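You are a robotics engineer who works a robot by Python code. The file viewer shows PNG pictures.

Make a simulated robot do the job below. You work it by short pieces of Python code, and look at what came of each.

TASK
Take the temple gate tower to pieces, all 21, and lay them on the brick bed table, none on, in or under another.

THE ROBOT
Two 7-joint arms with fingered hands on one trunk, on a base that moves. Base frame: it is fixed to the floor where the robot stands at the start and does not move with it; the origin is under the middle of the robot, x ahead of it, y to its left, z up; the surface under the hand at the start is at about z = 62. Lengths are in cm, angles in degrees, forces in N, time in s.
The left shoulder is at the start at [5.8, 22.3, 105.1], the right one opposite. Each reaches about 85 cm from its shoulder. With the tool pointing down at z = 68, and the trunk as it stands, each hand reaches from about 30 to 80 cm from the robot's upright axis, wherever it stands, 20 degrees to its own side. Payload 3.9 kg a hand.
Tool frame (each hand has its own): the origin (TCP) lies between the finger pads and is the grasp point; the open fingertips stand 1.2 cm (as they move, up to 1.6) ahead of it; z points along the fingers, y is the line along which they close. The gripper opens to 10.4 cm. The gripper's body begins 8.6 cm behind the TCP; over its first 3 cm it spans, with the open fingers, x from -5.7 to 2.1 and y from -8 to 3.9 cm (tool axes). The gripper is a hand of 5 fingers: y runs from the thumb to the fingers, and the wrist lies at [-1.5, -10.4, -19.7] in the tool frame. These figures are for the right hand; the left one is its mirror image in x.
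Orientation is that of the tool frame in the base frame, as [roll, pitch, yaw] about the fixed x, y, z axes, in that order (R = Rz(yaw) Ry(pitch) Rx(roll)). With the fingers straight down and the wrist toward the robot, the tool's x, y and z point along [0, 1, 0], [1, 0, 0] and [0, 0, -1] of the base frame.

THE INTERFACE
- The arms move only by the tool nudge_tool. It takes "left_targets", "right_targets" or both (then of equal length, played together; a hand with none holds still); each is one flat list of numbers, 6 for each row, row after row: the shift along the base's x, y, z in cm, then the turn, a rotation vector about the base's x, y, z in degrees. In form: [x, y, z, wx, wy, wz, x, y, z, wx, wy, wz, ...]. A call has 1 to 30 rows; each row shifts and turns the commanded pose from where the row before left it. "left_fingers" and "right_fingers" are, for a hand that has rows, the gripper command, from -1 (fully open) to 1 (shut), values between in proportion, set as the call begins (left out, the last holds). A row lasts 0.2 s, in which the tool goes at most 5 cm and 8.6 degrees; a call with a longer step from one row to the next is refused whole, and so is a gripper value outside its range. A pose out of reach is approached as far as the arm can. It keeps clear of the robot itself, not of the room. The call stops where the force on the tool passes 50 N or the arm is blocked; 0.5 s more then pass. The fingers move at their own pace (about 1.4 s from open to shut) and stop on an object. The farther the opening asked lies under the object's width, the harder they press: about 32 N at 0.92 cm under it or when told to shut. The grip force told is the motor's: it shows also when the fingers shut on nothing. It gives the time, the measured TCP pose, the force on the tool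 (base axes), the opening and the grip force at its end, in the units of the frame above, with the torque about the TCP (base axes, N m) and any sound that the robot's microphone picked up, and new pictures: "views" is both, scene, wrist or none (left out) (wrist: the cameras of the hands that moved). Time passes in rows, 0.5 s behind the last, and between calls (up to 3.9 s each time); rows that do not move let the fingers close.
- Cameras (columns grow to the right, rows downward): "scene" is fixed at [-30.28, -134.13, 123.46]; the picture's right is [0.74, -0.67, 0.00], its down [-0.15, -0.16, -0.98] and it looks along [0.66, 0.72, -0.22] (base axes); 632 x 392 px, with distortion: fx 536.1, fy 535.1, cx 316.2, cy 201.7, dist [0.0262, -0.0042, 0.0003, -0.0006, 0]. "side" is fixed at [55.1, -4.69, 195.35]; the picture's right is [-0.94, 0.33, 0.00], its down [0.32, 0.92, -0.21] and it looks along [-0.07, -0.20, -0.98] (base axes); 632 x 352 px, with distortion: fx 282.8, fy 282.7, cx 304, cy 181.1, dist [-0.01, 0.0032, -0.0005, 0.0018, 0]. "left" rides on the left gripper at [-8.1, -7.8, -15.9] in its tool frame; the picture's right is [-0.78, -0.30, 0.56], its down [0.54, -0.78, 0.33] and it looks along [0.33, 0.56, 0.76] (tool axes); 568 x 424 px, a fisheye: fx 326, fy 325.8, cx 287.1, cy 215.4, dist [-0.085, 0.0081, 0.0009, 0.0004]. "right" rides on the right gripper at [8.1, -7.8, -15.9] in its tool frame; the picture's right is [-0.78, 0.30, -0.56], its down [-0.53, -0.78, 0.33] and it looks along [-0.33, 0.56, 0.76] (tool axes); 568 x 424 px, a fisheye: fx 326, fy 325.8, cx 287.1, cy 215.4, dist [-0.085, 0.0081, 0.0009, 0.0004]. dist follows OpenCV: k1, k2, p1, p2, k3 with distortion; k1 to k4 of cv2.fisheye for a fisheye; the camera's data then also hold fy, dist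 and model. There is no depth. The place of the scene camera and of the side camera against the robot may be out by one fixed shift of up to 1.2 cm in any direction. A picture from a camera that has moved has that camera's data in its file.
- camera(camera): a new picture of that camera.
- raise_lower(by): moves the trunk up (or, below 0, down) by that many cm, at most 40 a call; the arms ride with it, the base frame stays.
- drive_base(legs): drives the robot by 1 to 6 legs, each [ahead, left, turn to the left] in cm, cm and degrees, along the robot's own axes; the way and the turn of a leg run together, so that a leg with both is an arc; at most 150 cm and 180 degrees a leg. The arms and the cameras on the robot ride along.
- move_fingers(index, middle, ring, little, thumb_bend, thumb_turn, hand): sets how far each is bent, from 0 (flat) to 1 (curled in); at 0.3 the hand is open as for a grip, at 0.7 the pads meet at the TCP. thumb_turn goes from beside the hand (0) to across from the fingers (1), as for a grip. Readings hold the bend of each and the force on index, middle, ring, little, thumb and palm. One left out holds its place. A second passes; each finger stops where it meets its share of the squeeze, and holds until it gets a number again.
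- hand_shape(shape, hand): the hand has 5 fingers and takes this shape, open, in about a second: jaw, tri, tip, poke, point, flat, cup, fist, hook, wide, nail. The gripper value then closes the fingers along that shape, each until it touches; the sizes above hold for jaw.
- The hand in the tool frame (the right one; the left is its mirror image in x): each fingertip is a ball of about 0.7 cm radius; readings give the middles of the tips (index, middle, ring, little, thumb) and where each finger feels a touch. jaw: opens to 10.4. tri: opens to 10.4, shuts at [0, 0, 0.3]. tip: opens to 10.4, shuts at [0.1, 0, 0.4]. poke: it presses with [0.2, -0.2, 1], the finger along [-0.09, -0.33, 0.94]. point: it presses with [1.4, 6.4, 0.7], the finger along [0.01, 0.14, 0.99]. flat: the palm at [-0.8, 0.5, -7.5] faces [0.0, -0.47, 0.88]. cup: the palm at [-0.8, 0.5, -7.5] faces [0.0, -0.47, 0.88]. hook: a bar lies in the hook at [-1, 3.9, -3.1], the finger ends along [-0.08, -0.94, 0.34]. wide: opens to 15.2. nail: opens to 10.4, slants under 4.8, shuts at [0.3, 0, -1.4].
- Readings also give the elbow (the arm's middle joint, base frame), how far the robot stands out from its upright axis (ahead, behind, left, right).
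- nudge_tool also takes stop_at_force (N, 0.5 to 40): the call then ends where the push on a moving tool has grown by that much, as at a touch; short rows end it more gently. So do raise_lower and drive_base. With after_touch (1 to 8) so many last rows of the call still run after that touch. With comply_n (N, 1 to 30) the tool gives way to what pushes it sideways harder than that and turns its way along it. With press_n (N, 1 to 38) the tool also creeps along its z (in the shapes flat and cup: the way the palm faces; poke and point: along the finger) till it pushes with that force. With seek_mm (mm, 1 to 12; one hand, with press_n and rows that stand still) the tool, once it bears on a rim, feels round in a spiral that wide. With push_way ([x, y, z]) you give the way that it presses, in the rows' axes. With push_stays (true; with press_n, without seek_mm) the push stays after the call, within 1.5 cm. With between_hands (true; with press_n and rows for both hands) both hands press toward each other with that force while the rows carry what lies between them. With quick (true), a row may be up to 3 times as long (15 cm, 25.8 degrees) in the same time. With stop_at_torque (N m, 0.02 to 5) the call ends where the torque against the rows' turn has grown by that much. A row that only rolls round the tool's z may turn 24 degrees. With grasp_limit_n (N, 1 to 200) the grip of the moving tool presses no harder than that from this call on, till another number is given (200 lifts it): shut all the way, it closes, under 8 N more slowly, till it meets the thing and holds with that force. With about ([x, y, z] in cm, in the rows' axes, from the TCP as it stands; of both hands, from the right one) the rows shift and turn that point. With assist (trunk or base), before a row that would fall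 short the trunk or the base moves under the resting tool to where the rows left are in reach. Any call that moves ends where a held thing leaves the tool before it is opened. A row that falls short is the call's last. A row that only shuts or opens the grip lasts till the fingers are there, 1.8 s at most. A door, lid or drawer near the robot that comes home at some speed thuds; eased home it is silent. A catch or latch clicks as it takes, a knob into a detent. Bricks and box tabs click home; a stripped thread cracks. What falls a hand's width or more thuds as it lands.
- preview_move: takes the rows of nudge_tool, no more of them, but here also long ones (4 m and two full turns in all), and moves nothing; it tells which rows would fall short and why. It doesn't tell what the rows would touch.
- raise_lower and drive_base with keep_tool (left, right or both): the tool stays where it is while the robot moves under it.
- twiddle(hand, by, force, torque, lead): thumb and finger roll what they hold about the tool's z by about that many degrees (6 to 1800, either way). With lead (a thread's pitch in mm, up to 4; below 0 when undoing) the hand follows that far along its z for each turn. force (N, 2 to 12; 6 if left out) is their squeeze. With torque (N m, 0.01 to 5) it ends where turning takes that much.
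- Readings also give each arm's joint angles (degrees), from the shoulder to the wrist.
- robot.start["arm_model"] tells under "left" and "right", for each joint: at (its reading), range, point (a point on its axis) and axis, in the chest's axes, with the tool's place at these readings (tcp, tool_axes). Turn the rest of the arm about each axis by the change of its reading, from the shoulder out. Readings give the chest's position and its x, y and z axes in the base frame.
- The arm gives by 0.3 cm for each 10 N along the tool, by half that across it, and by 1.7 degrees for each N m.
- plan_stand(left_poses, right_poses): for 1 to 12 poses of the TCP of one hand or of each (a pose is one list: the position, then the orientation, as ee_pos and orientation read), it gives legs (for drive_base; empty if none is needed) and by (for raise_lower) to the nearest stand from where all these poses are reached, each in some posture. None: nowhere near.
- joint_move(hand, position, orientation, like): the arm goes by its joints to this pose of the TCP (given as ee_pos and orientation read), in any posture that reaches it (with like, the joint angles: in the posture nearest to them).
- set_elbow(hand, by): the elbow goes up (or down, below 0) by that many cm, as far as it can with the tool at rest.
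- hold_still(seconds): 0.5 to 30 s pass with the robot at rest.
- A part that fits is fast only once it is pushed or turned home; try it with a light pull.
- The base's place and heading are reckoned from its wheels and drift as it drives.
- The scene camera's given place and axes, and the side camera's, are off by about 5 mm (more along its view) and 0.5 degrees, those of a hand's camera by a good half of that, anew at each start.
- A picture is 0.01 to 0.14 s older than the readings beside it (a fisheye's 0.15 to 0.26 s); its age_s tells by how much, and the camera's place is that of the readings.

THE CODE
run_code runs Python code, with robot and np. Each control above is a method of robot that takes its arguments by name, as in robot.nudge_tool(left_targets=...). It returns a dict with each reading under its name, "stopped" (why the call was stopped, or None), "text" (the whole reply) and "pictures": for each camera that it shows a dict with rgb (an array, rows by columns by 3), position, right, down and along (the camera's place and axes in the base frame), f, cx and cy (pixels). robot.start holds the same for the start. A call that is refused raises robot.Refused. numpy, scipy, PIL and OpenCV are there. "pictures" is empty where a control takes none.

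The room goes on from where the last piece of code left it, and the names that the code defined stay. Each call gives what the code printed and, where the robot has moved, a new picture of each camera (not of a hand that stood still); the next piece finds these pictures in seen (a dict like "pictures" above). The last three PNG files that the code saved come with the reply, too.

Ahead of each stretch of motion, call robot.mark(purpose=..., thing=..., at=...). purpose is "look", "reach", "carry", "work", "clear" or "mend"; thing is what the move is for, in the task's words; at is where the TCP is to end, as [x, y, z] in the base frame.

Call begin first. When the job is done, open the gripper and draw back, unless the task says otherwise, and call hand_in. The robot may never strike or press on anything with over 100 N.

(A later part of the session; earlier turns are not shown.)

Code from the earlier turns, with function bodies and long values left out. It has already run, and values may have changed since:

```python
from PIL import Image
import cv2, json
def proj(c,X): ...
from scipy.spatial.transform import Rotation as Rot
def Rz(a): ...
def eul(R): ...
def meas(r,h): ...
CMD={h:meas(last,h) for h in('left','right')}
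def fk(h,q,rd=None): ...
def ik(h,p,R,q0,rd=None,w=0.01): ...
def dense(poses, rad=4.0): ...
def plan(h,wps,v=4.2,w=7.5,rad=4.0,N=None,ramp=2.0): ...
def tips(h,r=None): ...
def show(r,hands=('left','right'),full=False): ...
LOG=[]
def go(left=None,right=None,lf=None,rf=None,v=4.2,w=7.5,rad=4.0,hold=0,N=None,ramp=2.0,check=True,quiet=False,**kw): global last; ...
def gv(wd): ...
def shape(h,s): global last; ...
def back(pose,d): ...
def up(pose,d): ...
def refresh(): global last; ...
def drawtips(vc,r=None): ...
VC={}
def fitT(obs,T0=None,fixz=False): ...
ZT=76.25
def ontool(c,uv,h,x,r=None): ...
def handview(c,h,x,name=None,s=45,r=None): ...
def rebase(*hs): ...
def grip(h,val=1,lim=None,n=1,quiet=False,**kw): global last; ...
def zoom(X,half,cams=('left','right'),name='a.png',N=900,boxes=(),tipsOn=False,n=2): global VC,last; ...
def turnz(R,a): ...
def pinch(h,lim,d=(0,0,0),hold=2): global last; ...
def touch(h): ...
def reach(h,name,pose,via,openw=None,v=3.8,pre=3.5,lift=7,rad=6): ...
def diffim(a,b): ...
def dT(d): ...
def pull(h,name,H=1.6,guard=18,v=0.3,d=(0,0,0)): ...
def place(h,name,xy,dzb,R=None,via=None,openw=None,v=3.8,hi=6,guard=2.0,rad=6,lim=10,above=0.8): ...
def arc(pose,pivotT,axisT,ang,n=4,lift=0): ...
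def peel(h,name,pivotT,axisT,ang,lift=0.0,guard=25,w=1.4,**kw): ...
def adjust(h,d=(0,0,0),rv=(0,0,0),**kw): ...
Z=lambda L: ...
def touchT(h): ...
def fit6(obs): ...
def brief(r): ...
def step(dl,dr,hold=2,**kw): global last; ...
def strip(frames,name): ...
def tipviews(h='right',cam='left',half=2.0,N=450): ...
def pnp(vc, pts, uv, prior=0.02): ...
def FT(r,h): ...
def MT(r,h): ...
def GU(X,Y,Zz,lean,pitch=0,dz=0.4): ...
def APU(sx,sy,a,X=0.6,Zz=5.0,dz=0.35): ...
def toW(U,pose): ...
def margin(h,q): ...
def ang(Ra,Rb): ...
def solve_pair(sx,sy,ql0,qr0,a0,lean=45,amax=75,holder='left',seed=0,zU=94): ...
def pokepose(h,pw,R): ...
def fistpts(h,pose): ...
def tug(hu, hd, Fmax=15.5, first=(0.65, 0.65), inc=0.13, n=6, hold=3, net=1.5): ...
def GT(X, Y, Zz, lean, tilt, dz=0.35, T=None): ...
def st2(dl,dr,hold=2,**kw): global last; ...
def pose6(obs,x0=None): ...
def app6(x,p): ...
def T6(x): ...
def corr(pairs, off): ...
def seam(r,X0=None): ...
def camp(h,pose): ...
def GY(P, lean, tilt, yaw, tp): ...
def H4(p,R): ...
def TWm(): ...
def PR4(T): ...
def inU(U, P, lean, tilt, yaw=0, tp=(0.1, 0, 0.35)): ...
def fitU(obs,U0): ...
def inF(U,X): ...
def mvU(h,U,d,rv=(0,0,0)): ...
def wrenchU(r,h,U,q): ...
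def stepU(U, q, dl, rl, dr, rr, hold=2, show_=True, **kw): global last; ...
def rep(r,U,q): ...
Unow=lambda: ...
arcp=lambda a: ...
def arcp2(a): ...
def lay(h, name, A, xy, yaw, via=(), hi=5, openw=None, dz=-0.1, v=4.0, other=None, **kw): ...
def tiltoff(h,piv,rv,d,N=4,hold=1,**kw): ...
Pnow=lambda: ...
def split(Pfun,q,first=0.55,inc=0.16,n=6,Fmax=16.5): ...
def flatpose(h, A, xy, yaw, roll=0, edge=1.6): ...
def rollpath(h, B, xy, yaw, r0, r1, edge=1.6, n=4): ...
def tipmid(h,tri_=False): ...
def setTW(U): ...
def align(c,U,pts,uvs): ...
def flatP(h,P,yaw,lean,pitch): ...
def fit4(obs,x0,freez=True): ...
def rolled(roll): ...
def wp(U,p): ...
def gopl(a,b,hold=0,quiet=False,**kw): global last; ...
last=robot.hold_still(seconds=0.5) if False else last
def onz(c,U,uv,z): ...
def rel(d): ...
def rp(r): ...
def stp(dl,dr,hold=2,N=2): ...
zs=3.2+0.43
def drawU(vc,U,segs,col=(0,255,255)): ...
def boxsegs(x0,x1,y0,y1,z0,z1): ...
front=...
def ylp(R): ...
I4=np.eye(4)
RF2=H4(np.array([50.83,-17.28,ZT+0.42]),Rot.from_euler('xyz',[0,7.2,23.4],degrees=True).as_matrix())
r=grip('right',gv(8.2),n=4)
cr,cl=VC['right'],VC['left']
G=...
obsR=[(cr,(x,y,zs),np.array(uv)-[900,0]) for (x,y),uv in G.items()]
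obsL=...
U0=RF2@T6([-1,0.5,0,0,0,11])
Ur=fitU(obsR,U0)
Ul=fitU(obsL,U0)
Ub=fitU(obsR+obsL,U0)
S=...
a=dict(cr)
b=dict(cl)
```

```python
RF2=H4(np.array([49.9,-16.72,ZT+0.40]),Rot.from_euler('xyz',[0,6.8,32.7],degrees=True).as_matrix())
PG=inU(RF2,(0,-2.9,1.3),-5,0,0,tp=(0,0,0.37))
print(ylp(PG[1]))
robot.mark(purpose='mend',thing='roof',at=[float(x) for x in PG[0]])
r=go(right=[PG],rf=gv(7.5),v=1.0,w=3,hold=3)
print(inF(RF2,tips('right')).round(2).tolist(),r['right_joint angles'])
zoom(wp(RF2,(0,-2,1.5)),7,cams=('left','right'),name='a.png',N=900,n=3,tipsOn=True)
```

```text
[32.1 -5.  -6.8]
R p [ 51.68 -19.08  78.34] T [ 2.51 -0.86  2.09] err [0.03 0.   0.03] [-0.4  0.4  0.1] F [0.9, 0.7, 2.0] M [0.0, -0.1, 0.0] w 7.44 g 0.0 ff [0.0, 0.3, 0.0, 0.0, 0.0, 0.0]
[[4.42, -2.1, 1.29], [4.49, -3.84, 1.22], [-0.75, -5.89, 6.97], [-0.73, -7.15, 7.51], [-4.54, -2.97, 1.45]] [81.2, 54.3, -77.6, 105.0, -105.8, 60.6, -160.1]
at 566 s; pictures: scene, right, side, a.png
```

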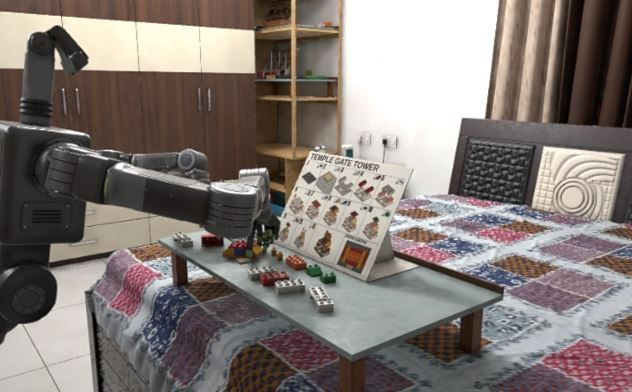

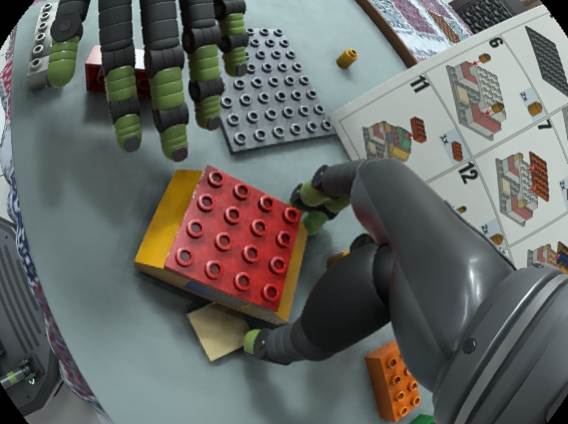

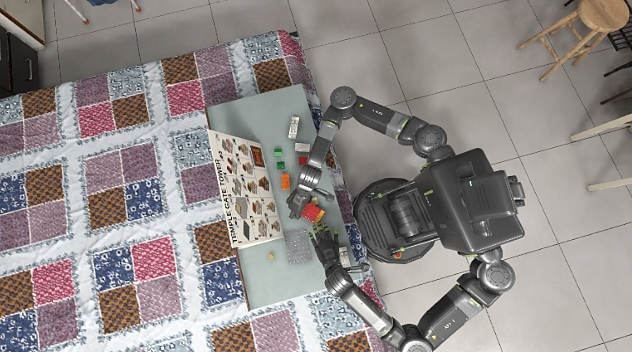

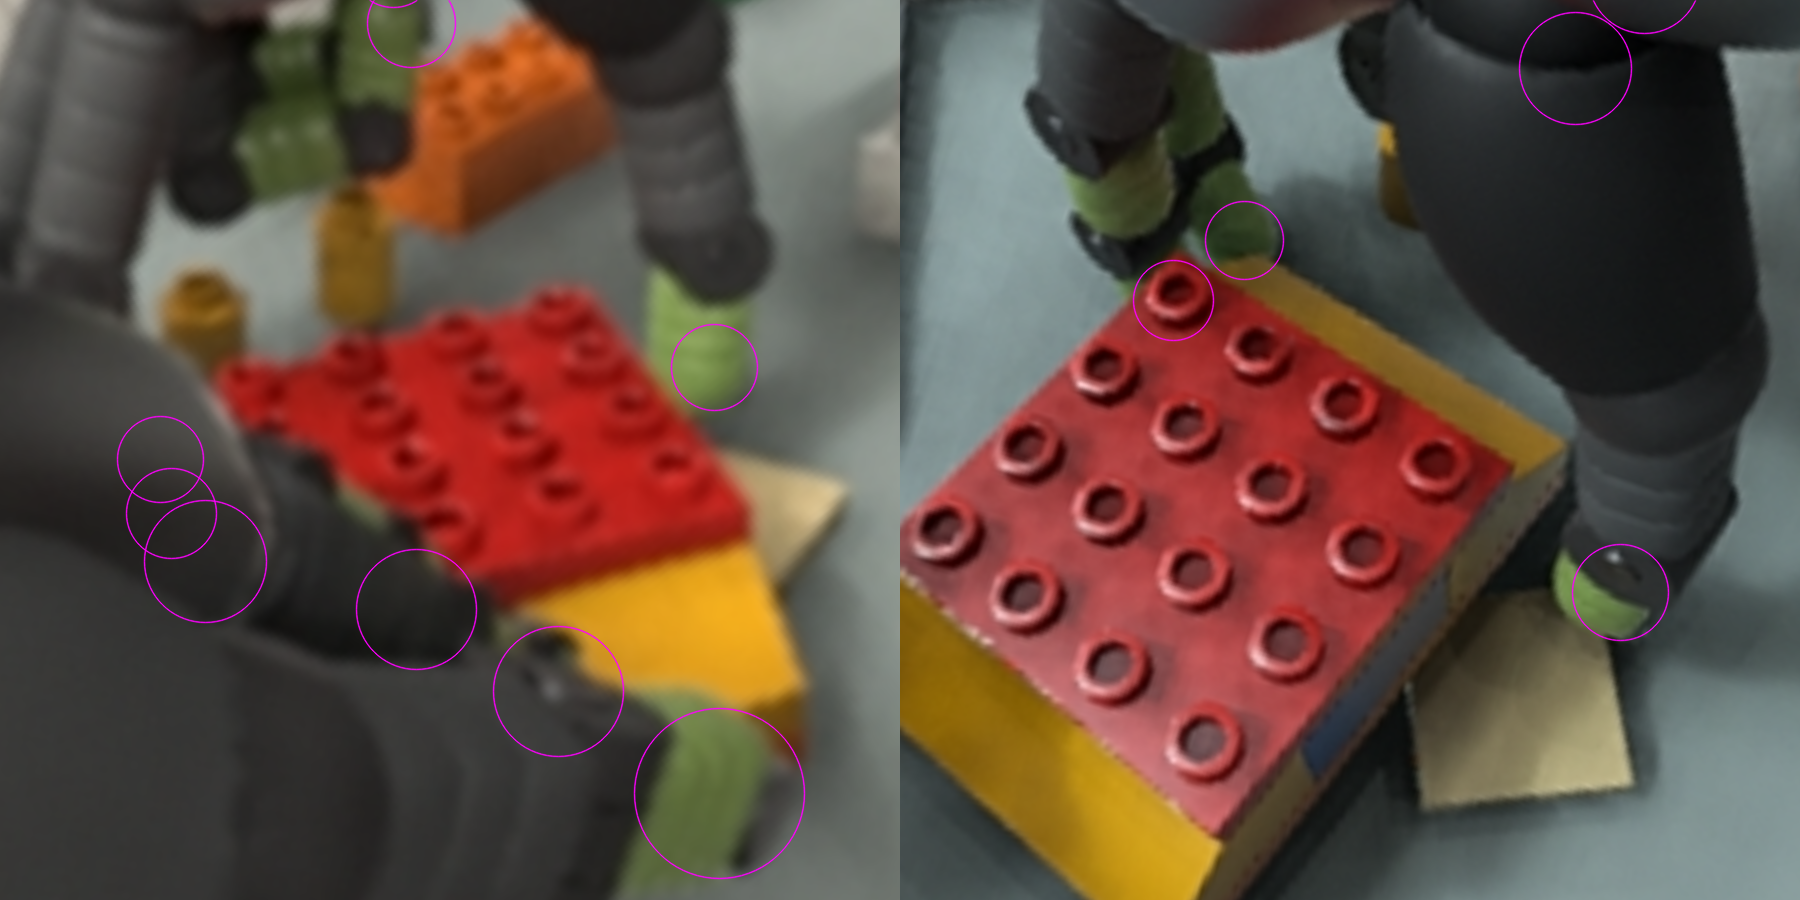

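```python
cr,cl=VC['right'],VC['left']
G={(2.4,2.4):(946,530),(.8,2.4):(1026,596),(-.8,2.4):(1113,666),(-2.4,2.4):(1205,740),(2.4,.8):(1029,447),(.8,.8):(1108,507),(-.8,.8):(1193,571),(-2.4,.8):(1286,642),(2.4,-.8):(1104,368),(.8,-.8):(1185,425),(-.8,-.8):(1271,485),(-2.4,-.8):(1363,550),(2.4,-2.4):(1177,291),(.8,-2.4):(1258,346),(-.8,-2.4):(1344,402),(-2.4,-2.4):(1435,464)}
obsR=[(cr,(x,y,zs),np.array(uv)-[900,0]) for (x,y),uv in G.items()]
Ur=fitU(obsR,RF2); print(Ur[:3,3].round(2),Rot.from_matrix(Ur[:3,:3]).as_euler('xyz',degrees=True).round(1))
print(inF(Ur,tips('right')).round(2).tolist())
```

```text
d [ 0.39  0.55 -0.27 -1.32 -1.74  6.15] rms 0.7
[ 49.91 -16.07  76.34] [-0.7  5.1 38.9]
[[3.76, -3.1, 1.37], [3.64, -4.84, 1.26], [-1.62, -6.46, 7.13], [-1.72, -7.72, 7.65], [-5.23, -3.01, 1.8]]
at 566 s; pictures: none, as the robot has not moved
```

```python
RF2=H4(np.array([49.78,-16.05,ZT+0.40]),Rot.from_euler('xyz',[0,6.3,38.9],degrees=True).as_matrix())
PG=inU(RF2,(-0.1,-2.85,1.3),-5,0,-1.5,tp=(0,0,0.37))
P0=(CMD['right'][0]+RF2[:3,:3]@np.array([0.5,0.05,0.0]),CMD['right'][1])
robot.mark(purpose='mend',thing='roof',at=[float(x) for x in PG[0]])
r=go(right=[P0,PG],v=0.5,w=2,rad=0.3,hold=1)
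print(inF(RF2,tips('right')).round(2).tolist(),r['right_joint angles'])
zoom(wp(RF2,(0,-1,1.5)),7,cams=('left','right'),name='a.png',N=900,n=3,tipsOn=True)
def studs_overlay(vc,U,z=zs):
    im=np.ascontiguousarray(vc['rgb'])
    for x in(-2.4,-.8,.8,2.4):
        for y in(-2.4,-.8,.8,2.4):
            p=proj(vc,wp(U,(x,y,z)))[0]; cv2.drawMarker(im,(int(p[0]),int(p[1])),(0,255,255),cv2.MARKER_CROSS,10,1)
    return im
Image.fromarray(np.hstack([studs_overlay(VC['left'],RF2),studs_overlay(VC['right'],Ur)])).save('a.png')
```

```text
R p [ 51.56 -18.17  78.23] T [2.36 0.04 1.98] err [-0.09  0.07 -0.09] [-0.4  0.5  0.2] F [0.6, -0.3, 3.6] M [0.04, -0.17, -0.03] w 7.44 g 0.1 ff [0.0, 0.0, 0.0, 0.1, 0.1, 0.1]
[[4.29, -2.03, 1.16], [4.32, -3.77, 1.09], [-0.96, -5.7, 6.84], [-0.98, -6.96, 7.38], [-4.68, -2.68, 1.32]] [81.1, 53.2, -77.5, 104.4, -104.0, 60.2, -165.1]
at 567 s; pictures: scene, right, side, a.png
```

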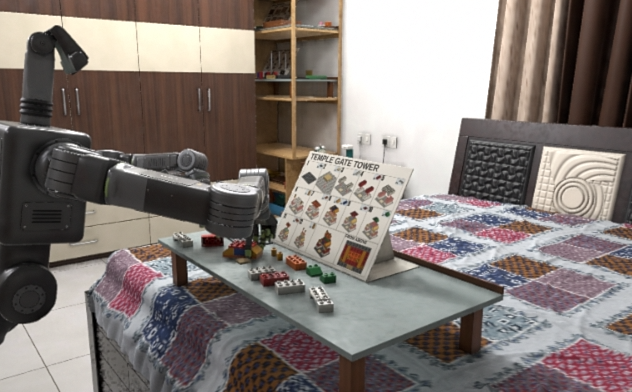

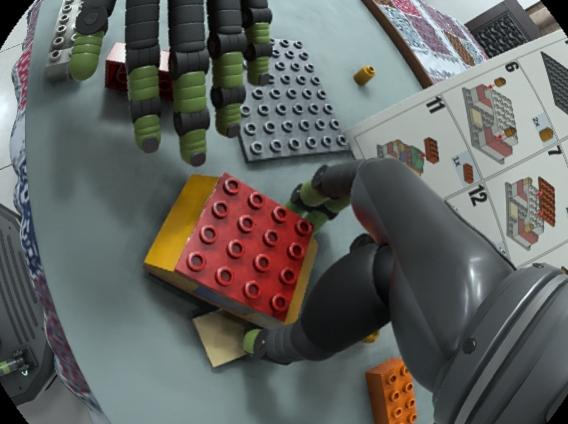

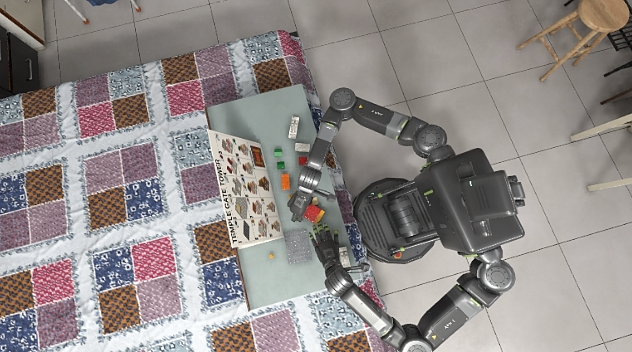

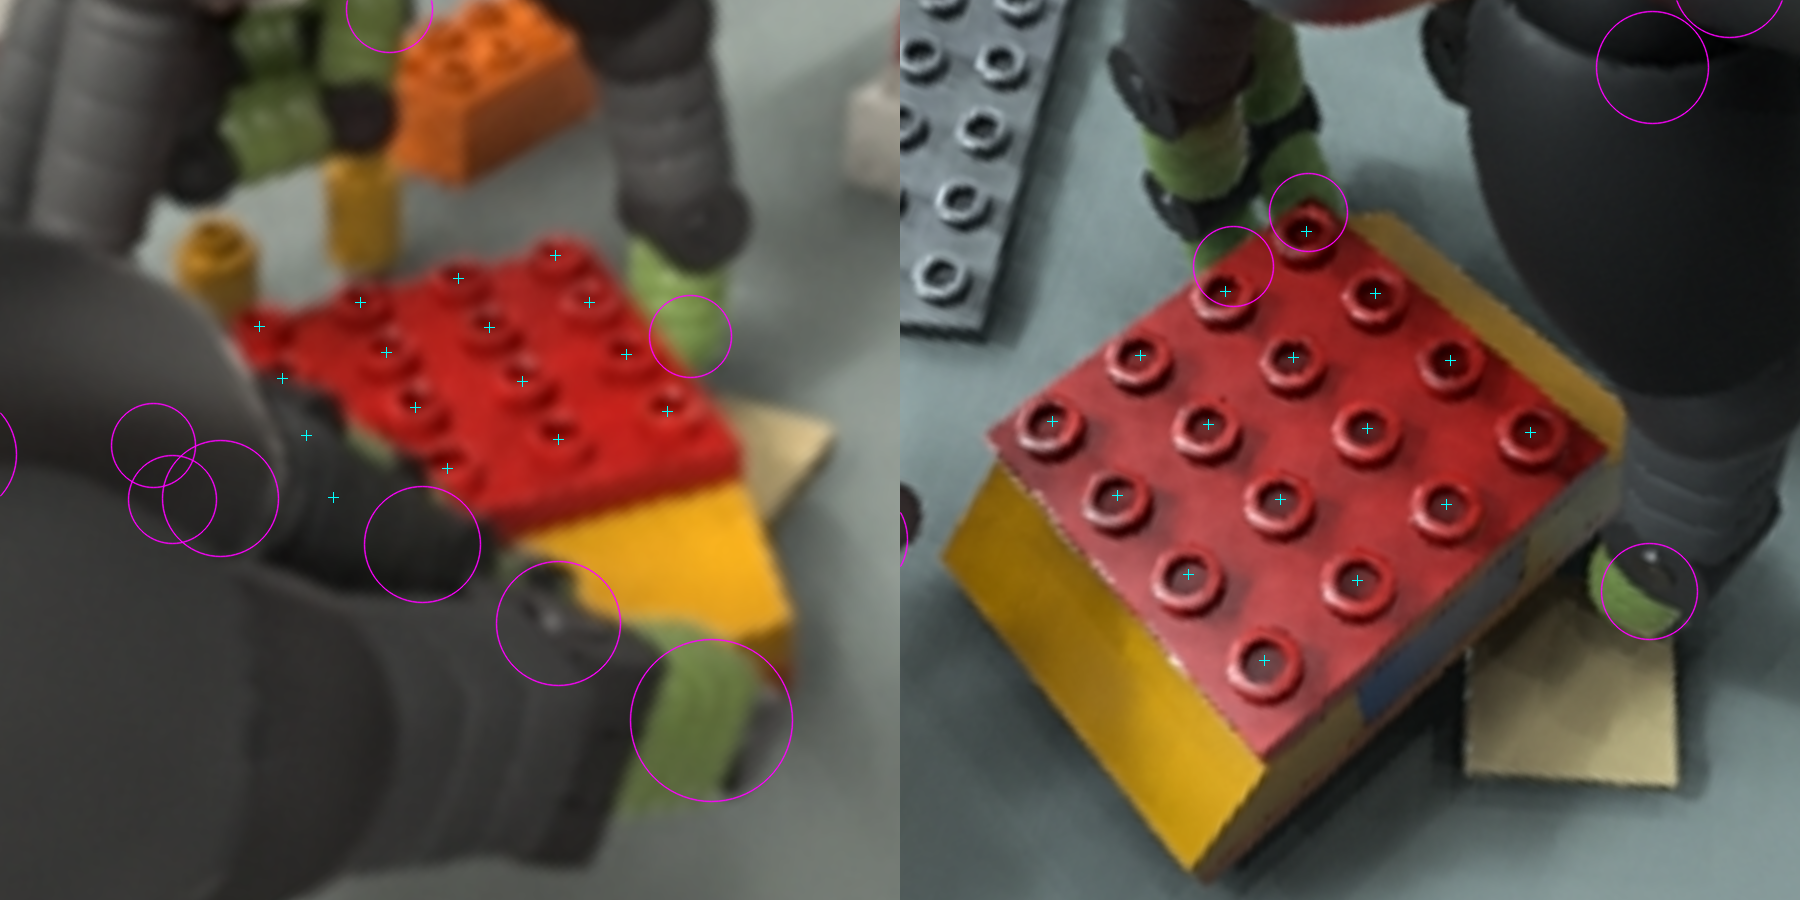

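```python
robot.mark(purpose='reach',thing='roof',at=[float(x) for x in CMD['right'][0]])
r=grip('right',1,lim=7,n=5)
print(inF(RF2,tips('right')).round(2).tolist(),r['right_touch'])
ff=r['right_finger forces']
if min(ff[0],ff[1])>0.8 and ff[4]>2:
    r=grip('right',1,lim=200,n=4); print(inF(RF2,tips('right')).round(2).tolist(),r['right_touch'])
zoom(wp(RF2,(0,-1,1.5)),7,cams=('left','right'),name='a.png',N=900,n=3,tipsOn=True)
Image.fromarray(np.hstack([studs_overlay(VC['left'],RF2),studs_overlay(VC['right'],Ur)])).save('a.png')
```

```text
R p [ 51.65 -18.23  78.14] T [ 2.45 -0.01  1.89] err [-0.    0.01 -0.18] [-0.5  0.7  0.2] F [0.5, 0.6, 0.1] M [0.03, 0.0, 0.01] w 5.31 g 7.5 ff [4.3, 3.1, 0.1, 0.1, 7.2, 0.1]
   tipsT [[4.4, 2.73, 1.07], [5.48, 1.43, 0.96], [4.3, -2.27, 7.85], [5.22, -3.11, 8.29], [-0.25, -2.34, 2.02]] q [81.2, 53.1, -77.6, 104.2, -103.9, 60.5, -165.2]
[[3.27, -2.1, 1.03], [3.23, -3.79, 0.92], [-0.83, -5.79, 7.4], [-0.74, -7.02, 7.85], [-3.63, -2.84, 1.23]] [[0.82, 3.01, 0.47], [-0.91, 3.1, 0.43], None, None, [-0.09, -3.28, 0.21]]
R p [ 51.65 -18.23  78.16] T [ 2.45 -0.01  1.91] err [-0.    0.01 -0.16] [-0.5  0.7  0.2] F [-0.2, -0.6, 0.8] M [-0.01, 0.01, -0.01] w 4.47 g 32.2 ff [16.5, 15.0, 0.0, 0.0, 31.1, 0.0]
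   tipsT [[4.29, 2.7, 1.18], [5.48, 1.43, 0.98], [4.58, -2.16, 8.1], [5.29, -3.23, 8.56], [-0.22, -2.27, 1.94]] q [81.2, 53.1, -77.5, 104.2, -103.9, 60.5, -165.1]
[[3.15, -2.05, 1.14], [3.23, -3.79, 0.94], [-0.57, -5.89, 7.69], [-0.8, -7.17, 8.12], [-3.56, -2.81, 1.16]] [[0.93, 3.01, 0.42], [-0.97, 3.12, 0.5], None, None, [0.02, -3.33, 0.32]]
at 570 s; pictures: scene, right, side, a.png
```

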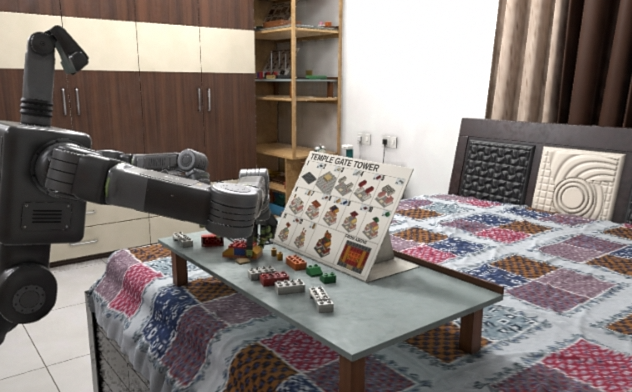

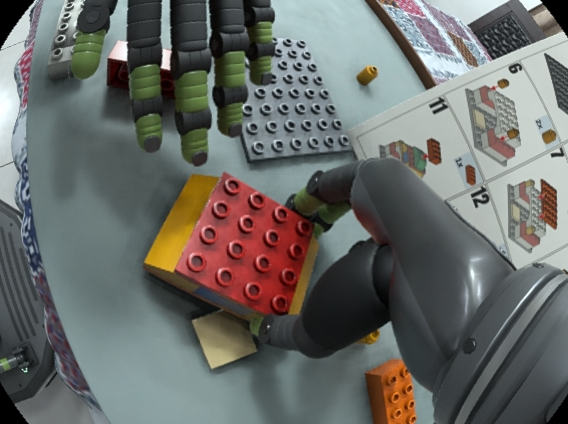

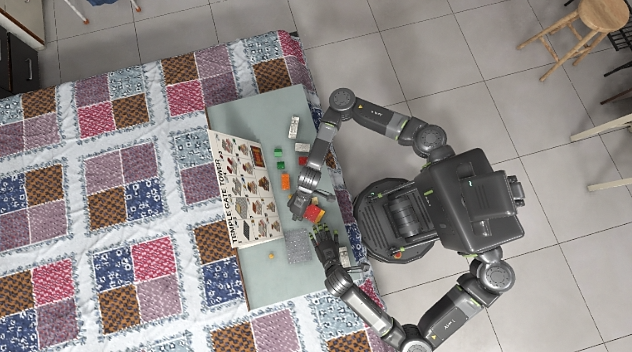

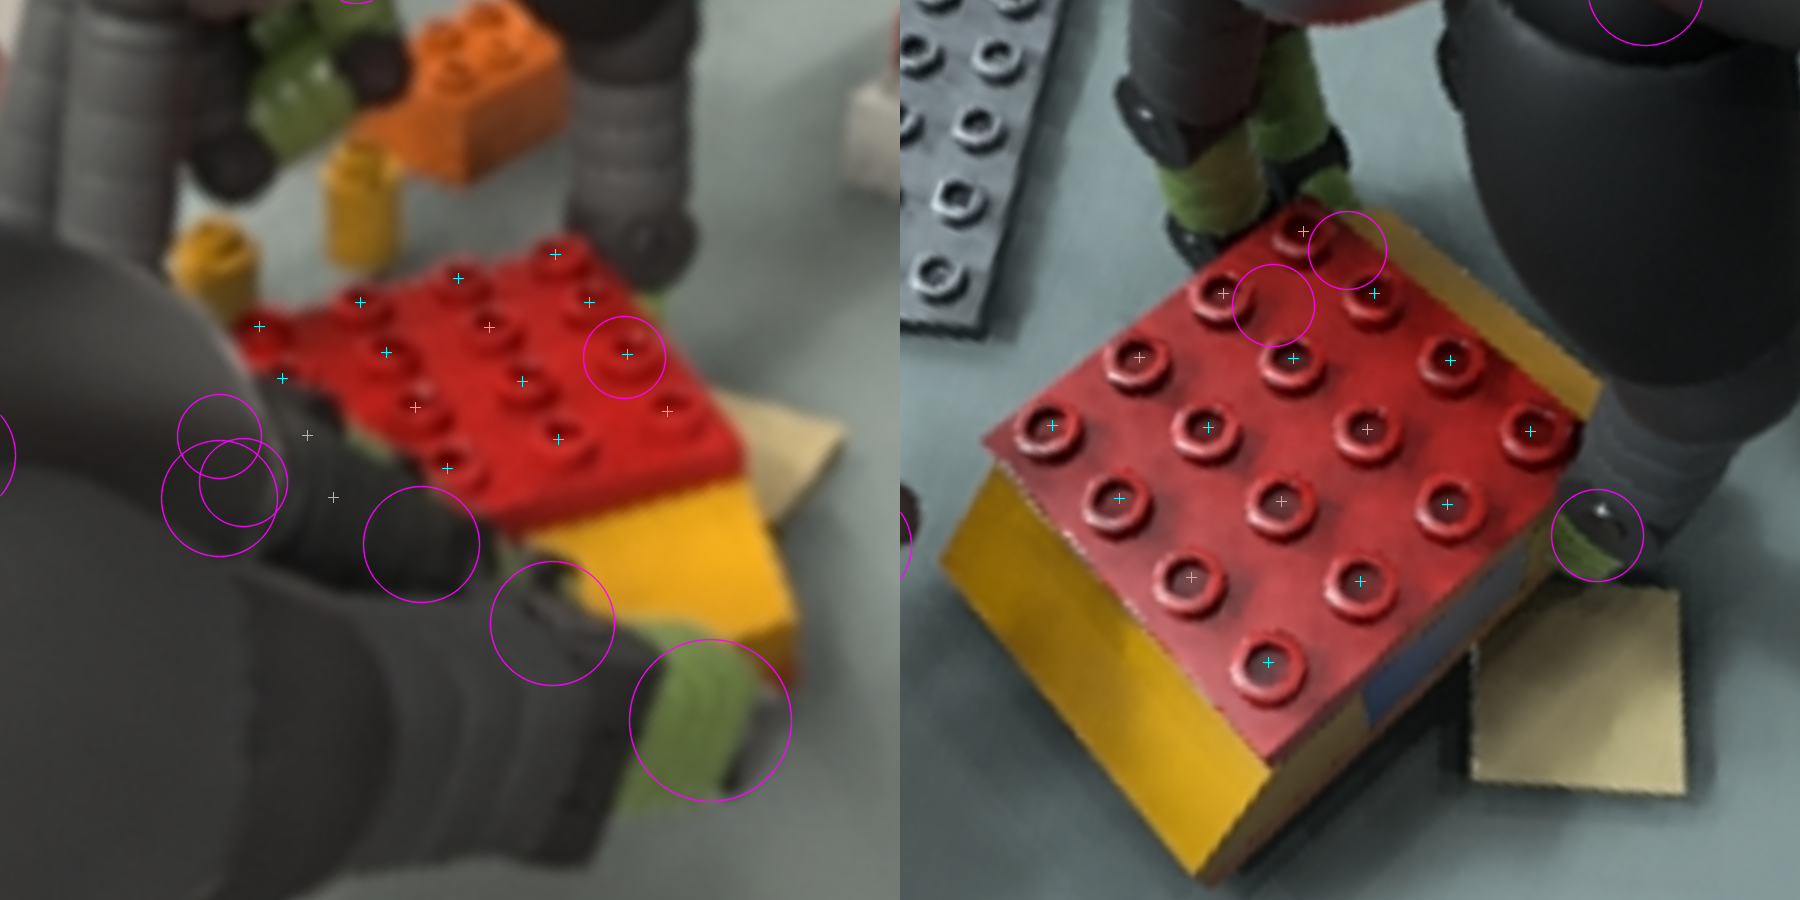

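```python
cr,cl=VC['right'],VC['left']
G={(2.4,2.4):(1048,429),(.8,2.4):(1116,502),(-.8,2.4):(1189,582),(-2.4,2.4):(1268,666),(2.4,.8):(1136,360),(.8,.8):(1205,430),(-.8,.8):(1280,505),(-2.4,.8):(1360,585),(2.4,-.8):(1221,295),(.8,-.8):(1292,361),(-.8,-.8):(1367,431),(-2.4,-.8):(1449,507),(2.4,-2.4):(1303,232),(.8,-2.4):(1374,295),(-.8,-2.4):(1452,362),(-2.4,-2.4):(1533,433)}
obsR=[(cr,(x,y,zs),np.array(uv)-[900,0]) for (x,y),uv in G.items()]
Ur=fitU(obsR,RF2); print(Ur[:3,3].round(2),Rot.from_matrix(Ur[:3,:3]).as_euler('xyz',degrees=True).round(1))
print(inF(Ur,tips('right')).round(2).tolist())
ot=[(cr,(-1.6,1.6,.64),np.array([573,779])),(cr,(-1.6,-1.6,.64),np.array([786,794])),(cr,(1.6,-1.6,.64),np.array([778,590]))]
Tf=fit4(ot,(47,-20,-7,0),True); Tz=fit4(ot,(47,-20,-7,0),False)
for nm,c,uv,z in [('tile FR top L',cl,(848,427),.64),('tile edge L',cl,(735,397),.64),('tile edge2 L',cl,(785,505),.64)]:
    X=onz(c,I4,uv,ZT+z); print(nm,X.round(2),inF(Tz,X)[0].round(2),inF(Tf,X)[0].round(2))
```

```text
d [-0.01  0.02 -0.12 -0.35 -0.73  0.21] rms 0.6
[ 49.75 -16.05  76.53] [-0.3  5.6 39.1]
[[3.18, -2.09, 1.21], [3.25, -3.83, 1.0], [-0.48, -5.95, 7.78], [-0.7, -7.23, 8.21], [-3.53, -2.82, 1.31]]
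  fit [ 47.03 -20.11  -7.25  -0.22] rms 0.1
  fit [ 46.99 -20.06  -7.25   0.  ] rms 1.1
tile FR top L [ 45.29 -21.72  76.89] [-1.48 -1.86  0.64] [-1.52 -1.82  0.86]
tile edge L [ 47.33 -21.92  76.89] [ 0.57 -1.8   0.64] [ 0.53 -1.76  0.86]
tile edge2 L [ 45.68 -19.05  76.89] [-1.43  0.84  0.64] [-1.47  0.88  0.86]
at 570 s; pictures: none, as the robot has not moved
```

```python
TILE=H4(np.array([47.02,-20.12,ZT]),Rz(-7.25))
A=H4(Ur[:3,3]+[-0.06,0.03,0.17],Rot.from_euler('xyz',[0,6.1,39.1],degrees=True).as_matrix())
INR=np.linalg.inv(H4(*meas(last,'right')))@A     # roof in the right tool
R1=TILE@T6([0.3,1.6+0.25,0.64,0,0,0]); setTW(R1); print(R1[:3,3])
PRp=PR4(R1@np.linalg.inv(INR)); print(PRp[0],ylp(PRp[1]))
robot.mark(purpose='carry',thing='roof onto the tile',at=[float(x) for x in PRp[0]])
PLw=flatP('left',wp(R1,(-0.9,6.6,4.6)),-97.25,0,0)
r=go(right=[up(CMD['right'],1.6),up(PRp,1.6),up(PRp,0.6)],left=[up(CMD['left'],0.3),PLw],v=2.5,w=6,rad=1.5,hold=2)
A=H4(*meas(r,'right'))@INR; print(inF(R1,A[:3,3]).round(2),np.degrees(Rot.from_matrix(R1[:3,:3].T@A[:3,:3]).as_rotvec()).round(1))
zoom(wp(R1,(0,0,1.5)),7,cams=('left','right'),name='a.png',N=900,n=3,tipsOn=True)
Image.fromarray(np.hstack([studs_overlay(VC['left'],A),studs_overlay(VC['right'],A)])).save('a.png')
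```

```text
[ 47.55 -18.32  76.89]
[ 47.16 -21.24  78.35] [-8.8 -5.  -1.1]
L p [47.63 -0.96 79.27] T [-2.11 17.23  3.02] err [-0.11  0.06 -0.28] [ 2.1  0.5 -0.4] F [0.5, 0.3, -0.7] M [-0.03, 0.03, 0.01] w 0.0 g 0.1 ff [0.0, 0.0, 0.0, 0.1, 0.1, 0.1]
R p [ 47.14 -21.16  78.71] T [-0.05 -2.87  2.46] err [-0.02  0.08 -0.24] [0.2 0.9 0.4] F [0.4, -0.6, -1.2] M [-0.01, 0.02, -0.01] w 4.41 g 31.2 ff [18.0, 14.7, 0.1, 0.1, 32.6, 0.0]
[[-0.07  0.09  0.36]] [0.1 0.9 0.4]
at 573 s; pictures: scene, right, left, side, a.png
```

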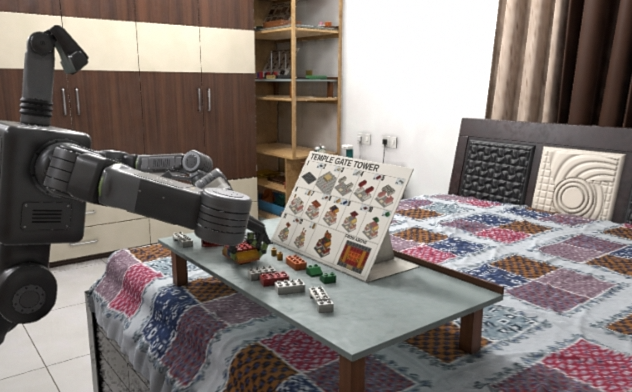

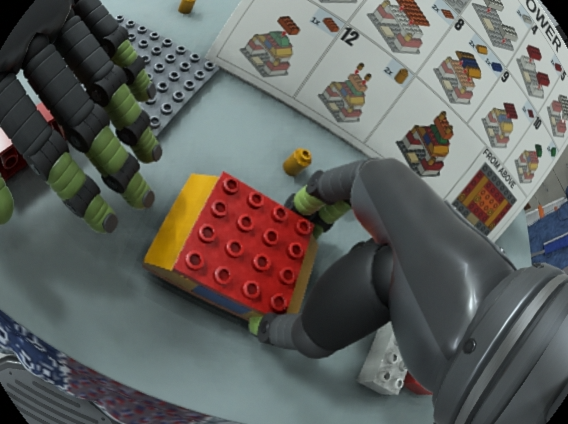

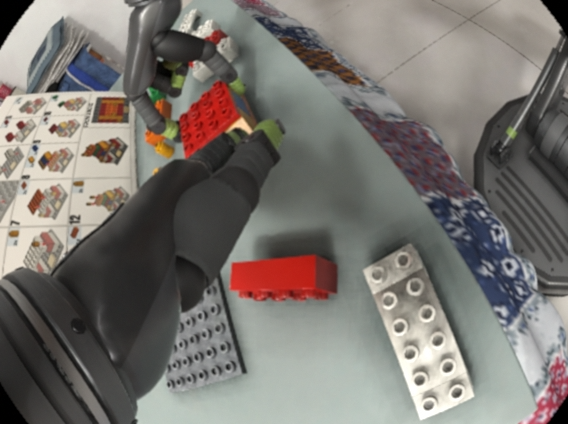

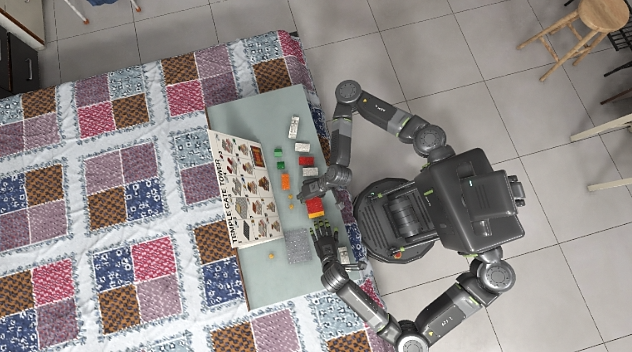

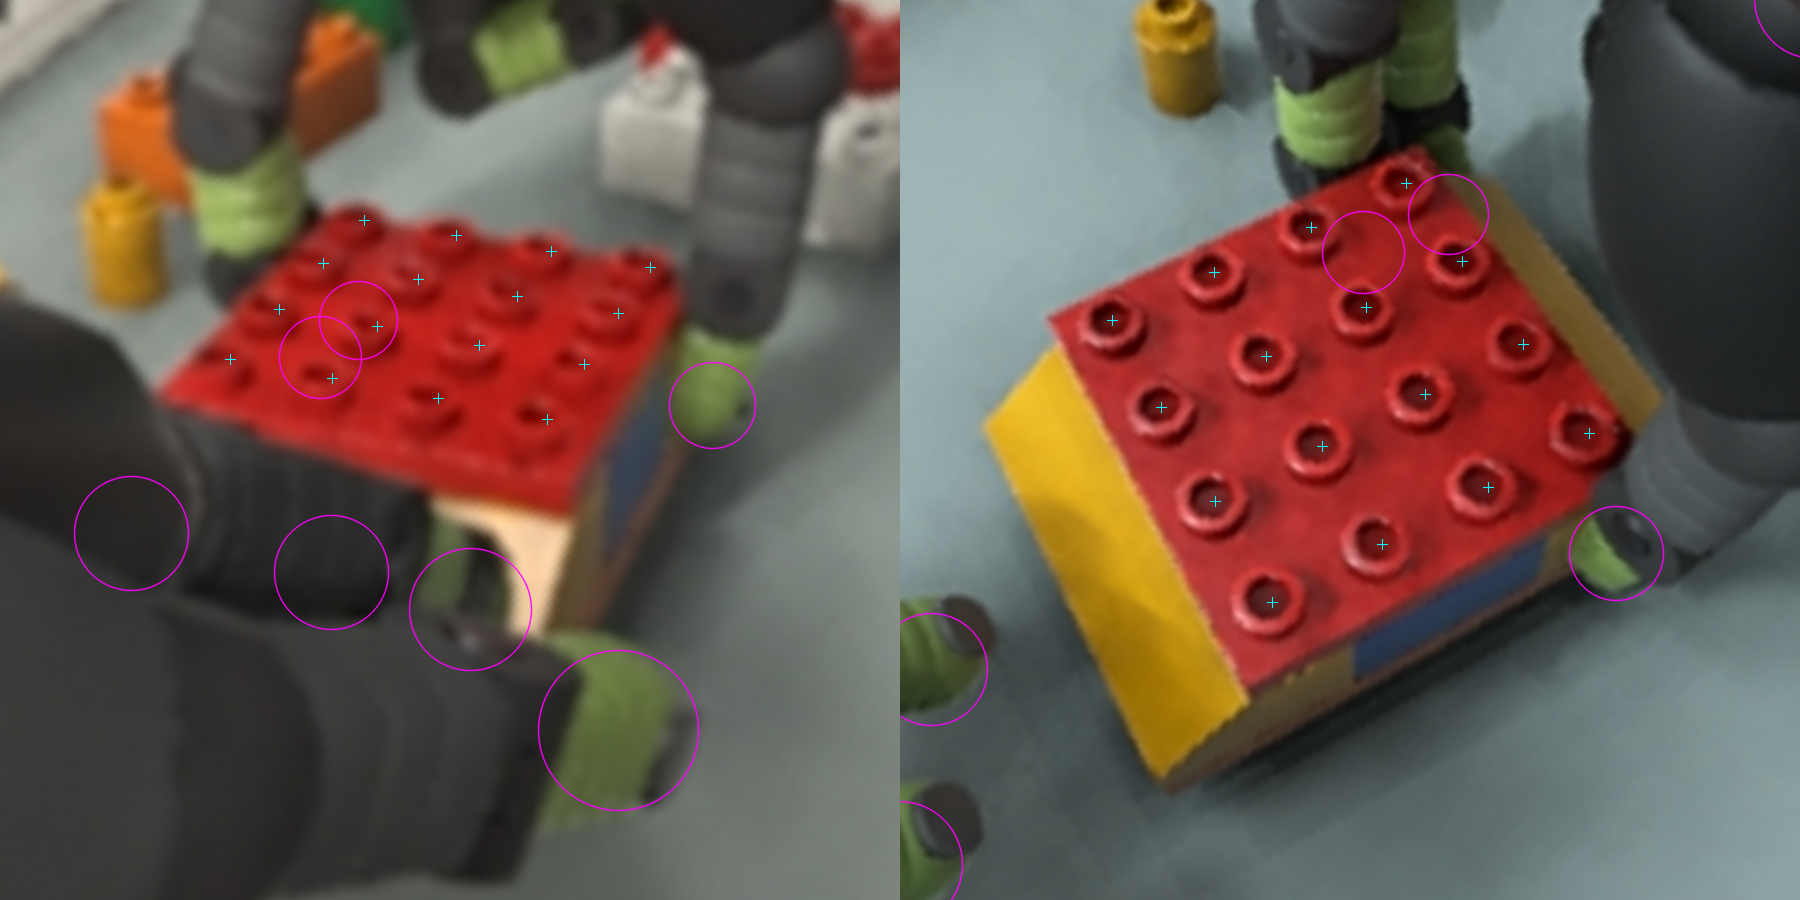

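```python
def roofR(r=None): return H4(*meas(r or last,'right'))@INR
def rp(r):
    Fl,Ml=wrenchU(r,'left',R1,(0,0,0)); Fr,Mr=wrenchU(r,'right',R1,(0,0,0)); V=Fl[2]+Fr[2]
    print('t',r['t'],r.get('heard',''),r['stopped'] or '','| L',Fl.round(1),Ml.round(),r['left_finger forces'][:4],'| R',Fr.round(1),Mr.round(),[r['right_finger forces'][i] for i in(0,1,4)],'| N at x,y',round(-(Ml[1]+Mr[1])/V,2),round((Ml[0]+Mr[0])/V,2),'Hsum/V',round((Fl[1]+Fr[1])/V,2))
    tc=r['left_touch'][1]; p,R=meas(r,'left')
    print('    Lm',inF(R1,tips('left',r))[1].round(2),'touch',None if tc is None else inF(R1,p+R@np.array(tc))[0].round(2),'Rtips',inF(R1,tips('right',r))[[0,1,4]].round(2).tolist()); return Fl,Ml,Fr,Mr
e=inF(R1,tips('left'))[1]; print(e)
robot.mark(purpose='work',thing='roof: hold it down on the tile',at=[float(x) for x in CMD['right'][0]-[0,0,0.8]])
r=stp(np.array([-0.9,4.85,3.3])-e,(0.03,-0.1,-0.75),hold=3,N=4); rp(r)
```

```text
[-1.07  6.54  3.87]
t 574.4   | L [0.1 0.1 0.4] [ 3.  2. -4.] [0.0, 0.0, 0.0, 0.0] | R [-0.3 -0.6 -4.3] [14.  4.  2.] [17.9, 15.0, 32.7] | N at x,y 1.37 -4.62 Hsum/V 0.15
Traceback (most recent call last):
  File "code305", line 10, in <module>
    r=stp(np.array([-0.9,4.85,3.3])-e,(0.03,-0.1,-0.75),hold=3,N=4); rp(r)
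                                                                     ~~^^^
  File "code305", line 6, in rp
    tc=r['left_touch'][1]; p,R=meas(r,'left')
       ~^^^^^^^^^^^^^^
KeyError: 'left_touch'
at 574 s; pictures: scene, left, side
```

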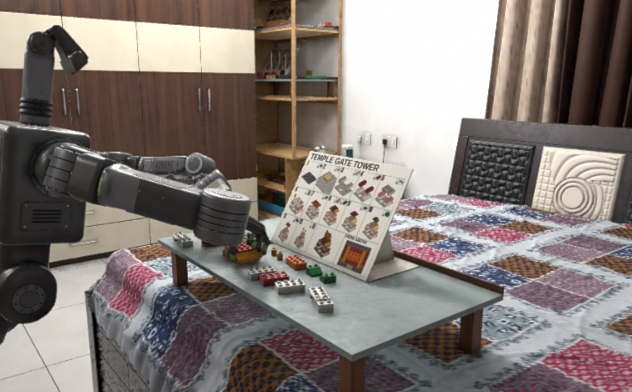

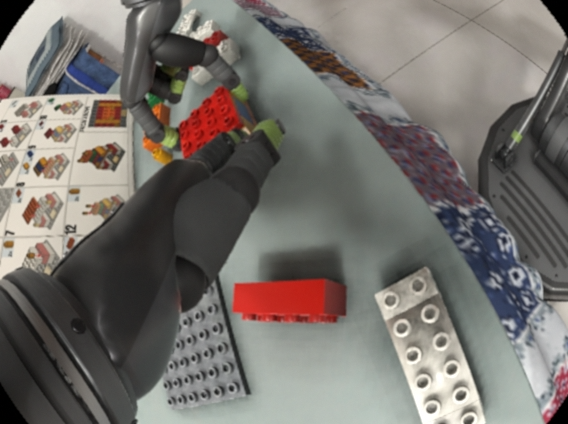

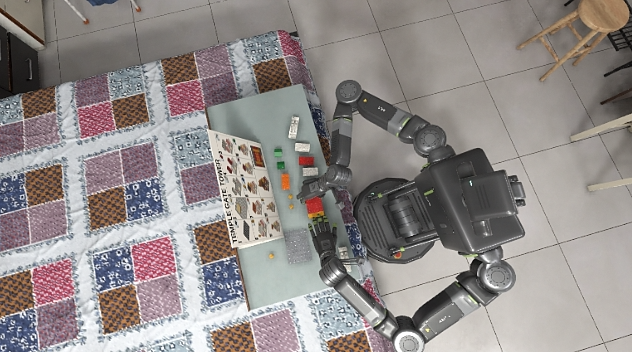

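```python
def rp(r):
    Fl,Ml=wrenchU(r,'left',R1,(0,0,0)); Fr,Mr=wrenchU(r,'right',R1,(0,0,0)); V=Fl[2]+Fr[2]
    print('t',r['t'],r.get('heard',''),r['stopped'] or '','| L',Fl.round(1),Ml.round(),r['left_finger forces'][:4],'| R',Fr.round(1),Mr.round(),[r['right_finger forces'][i] for i in(0,1,4)],'| N at x,y',round(-(Ml[1]+Mr[1])/V,2),round((Ml[0]+Mr[0])/V,2),'Hsum/V',round((Fl[1]+Fr[1])/V,2))
    tc=(r.get('left_touch') or [None]*5)[1]; p,R=meas(r,'left')
    print('    Lm',inF(R1,tips('left',r))[1].round(2),'touch',None if tc is None else inF(R1,p+R@np.array(tc))[0].round(2),'Rtips',inF(R1,tips('right',r))[[0,1,4]].round(2).tolist()); return Fl,Ml,Fr,Mr
rp(last); A=roofR(); print(inF(R1,A[:3,3]).round(2),np.degrees(Rot.from_matrix(R1[:3,:3].T@A[:3,:3]).as_rotvec()).round(1))
zoom(wp(R1,(0,2,1.5)),6,cams=('left','right'),name='a.png',N=900,n=3,tipsOn=True)
Image.fromarray(np.hstack([studs_overlay(VC['left'],R1),studs_overlay(VC['right'],R1)])).save('a.png')
```

```text
t 574.4   | L [0.1 0.1 0.4] [ 3.  2. -4.] [0.0, 0.0, 0.0, 0.0] | R [-0.3 -0.6 -4.3] [14.  4.  2.] [17.9, 15.0, 32.7] | N at x,y 1.37 -4.62 Hsum/V 0.15
    Lm [-1.    4.86  3.34] touch None Rtips [[3.21, -2.02, 1.14], [3.19, -3.87, 0.86], [-3.41, -2.77, 1.28]]
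[[-0.01 -0.07  0.03]] [0.2 0.7 0.6]
at 574 s; pictures: a.png
```

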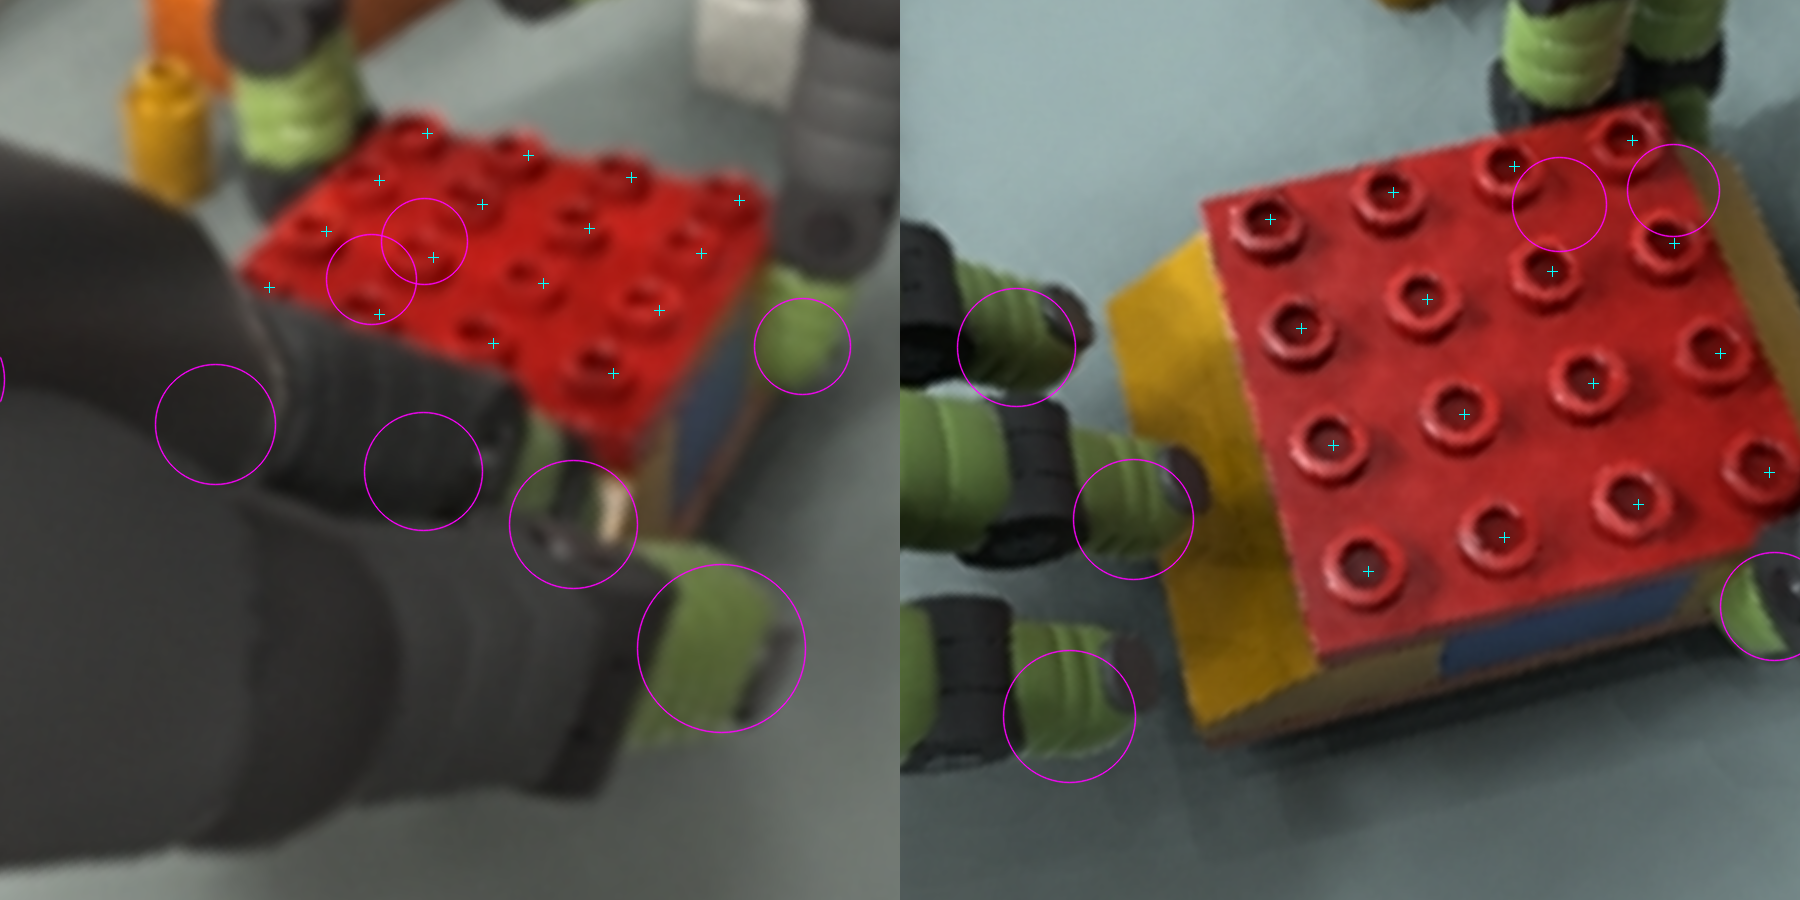

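```python
eL=inF(R1,tips('left'))[1]; cm=inF(R1,CMD['left'][0]+CMD['left'][1]@np.array([1.1,10.59,-1.94]))[0]; bias=eL-cm; print('bias',bias)
PL=flatP('left',wp(R1,np.array([-1.15,4.42,2.62])-bias),-97.25,0,-15)
print(camp('left',PL),camp('right',CMD['right']),np.linalg.norm(camp('left',PL)-camp('right',CMD['right'])))
mids=[flatP('left',wp(R1,np.array([-1.0,4.86,3.34])*(1-s)+s*np.array([-1.15,4.42,2.62])-bias),-97.25,0,-15*min(1,s*1.3)) for s in(0.25,0.5,0.75)]
robot.mark(purpose='reach',thing='left yellow slope of the roof',at=[float(x) for x in PL[0]])
r=go(left=mids+[PL],right=[up(CMD['right'],-0.45)],v=1.2,w=3.5,rad=0.3,hold=3,quiet=True); rp(r)
print(r['left_joint angles'],r['left_fingertips'][1])
zoom(wp(R1,(0,2,1.5)),6,cams=('left','right'),name='a.png',N=900,n=3,tipsOn=True)
```

```text
bias [-0.26 -0.05 -0.68]
[39.89  1.42 98.44] [ 40.79 -13.6   94.89] 15.462645419313773
t 576.5   | L [0.  0.2 0.1] [ 3.  1. -3.] [0.1, 0.0, 0.0, 0.0] | R [  3.    0.8 -14.2] [40. 11.  6.] [16.8, 13.7, 33.2] | N at x,y 0.79 -3.04 Hsum/V -0.07
    Lm [-0.94  4.58  2.65] touch None Rtips [[3.1, -2.01, 1.13], [3.19, -3.83, 1.08], [-3.54, -2.69, 1.34]]
[90.4, 15.2, -82.5, 86.1, 90.9, -76.6, -28.2] [1.09, 10.63, -1.88]
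at 577 s; pictures: scene, left, side, a.png
```

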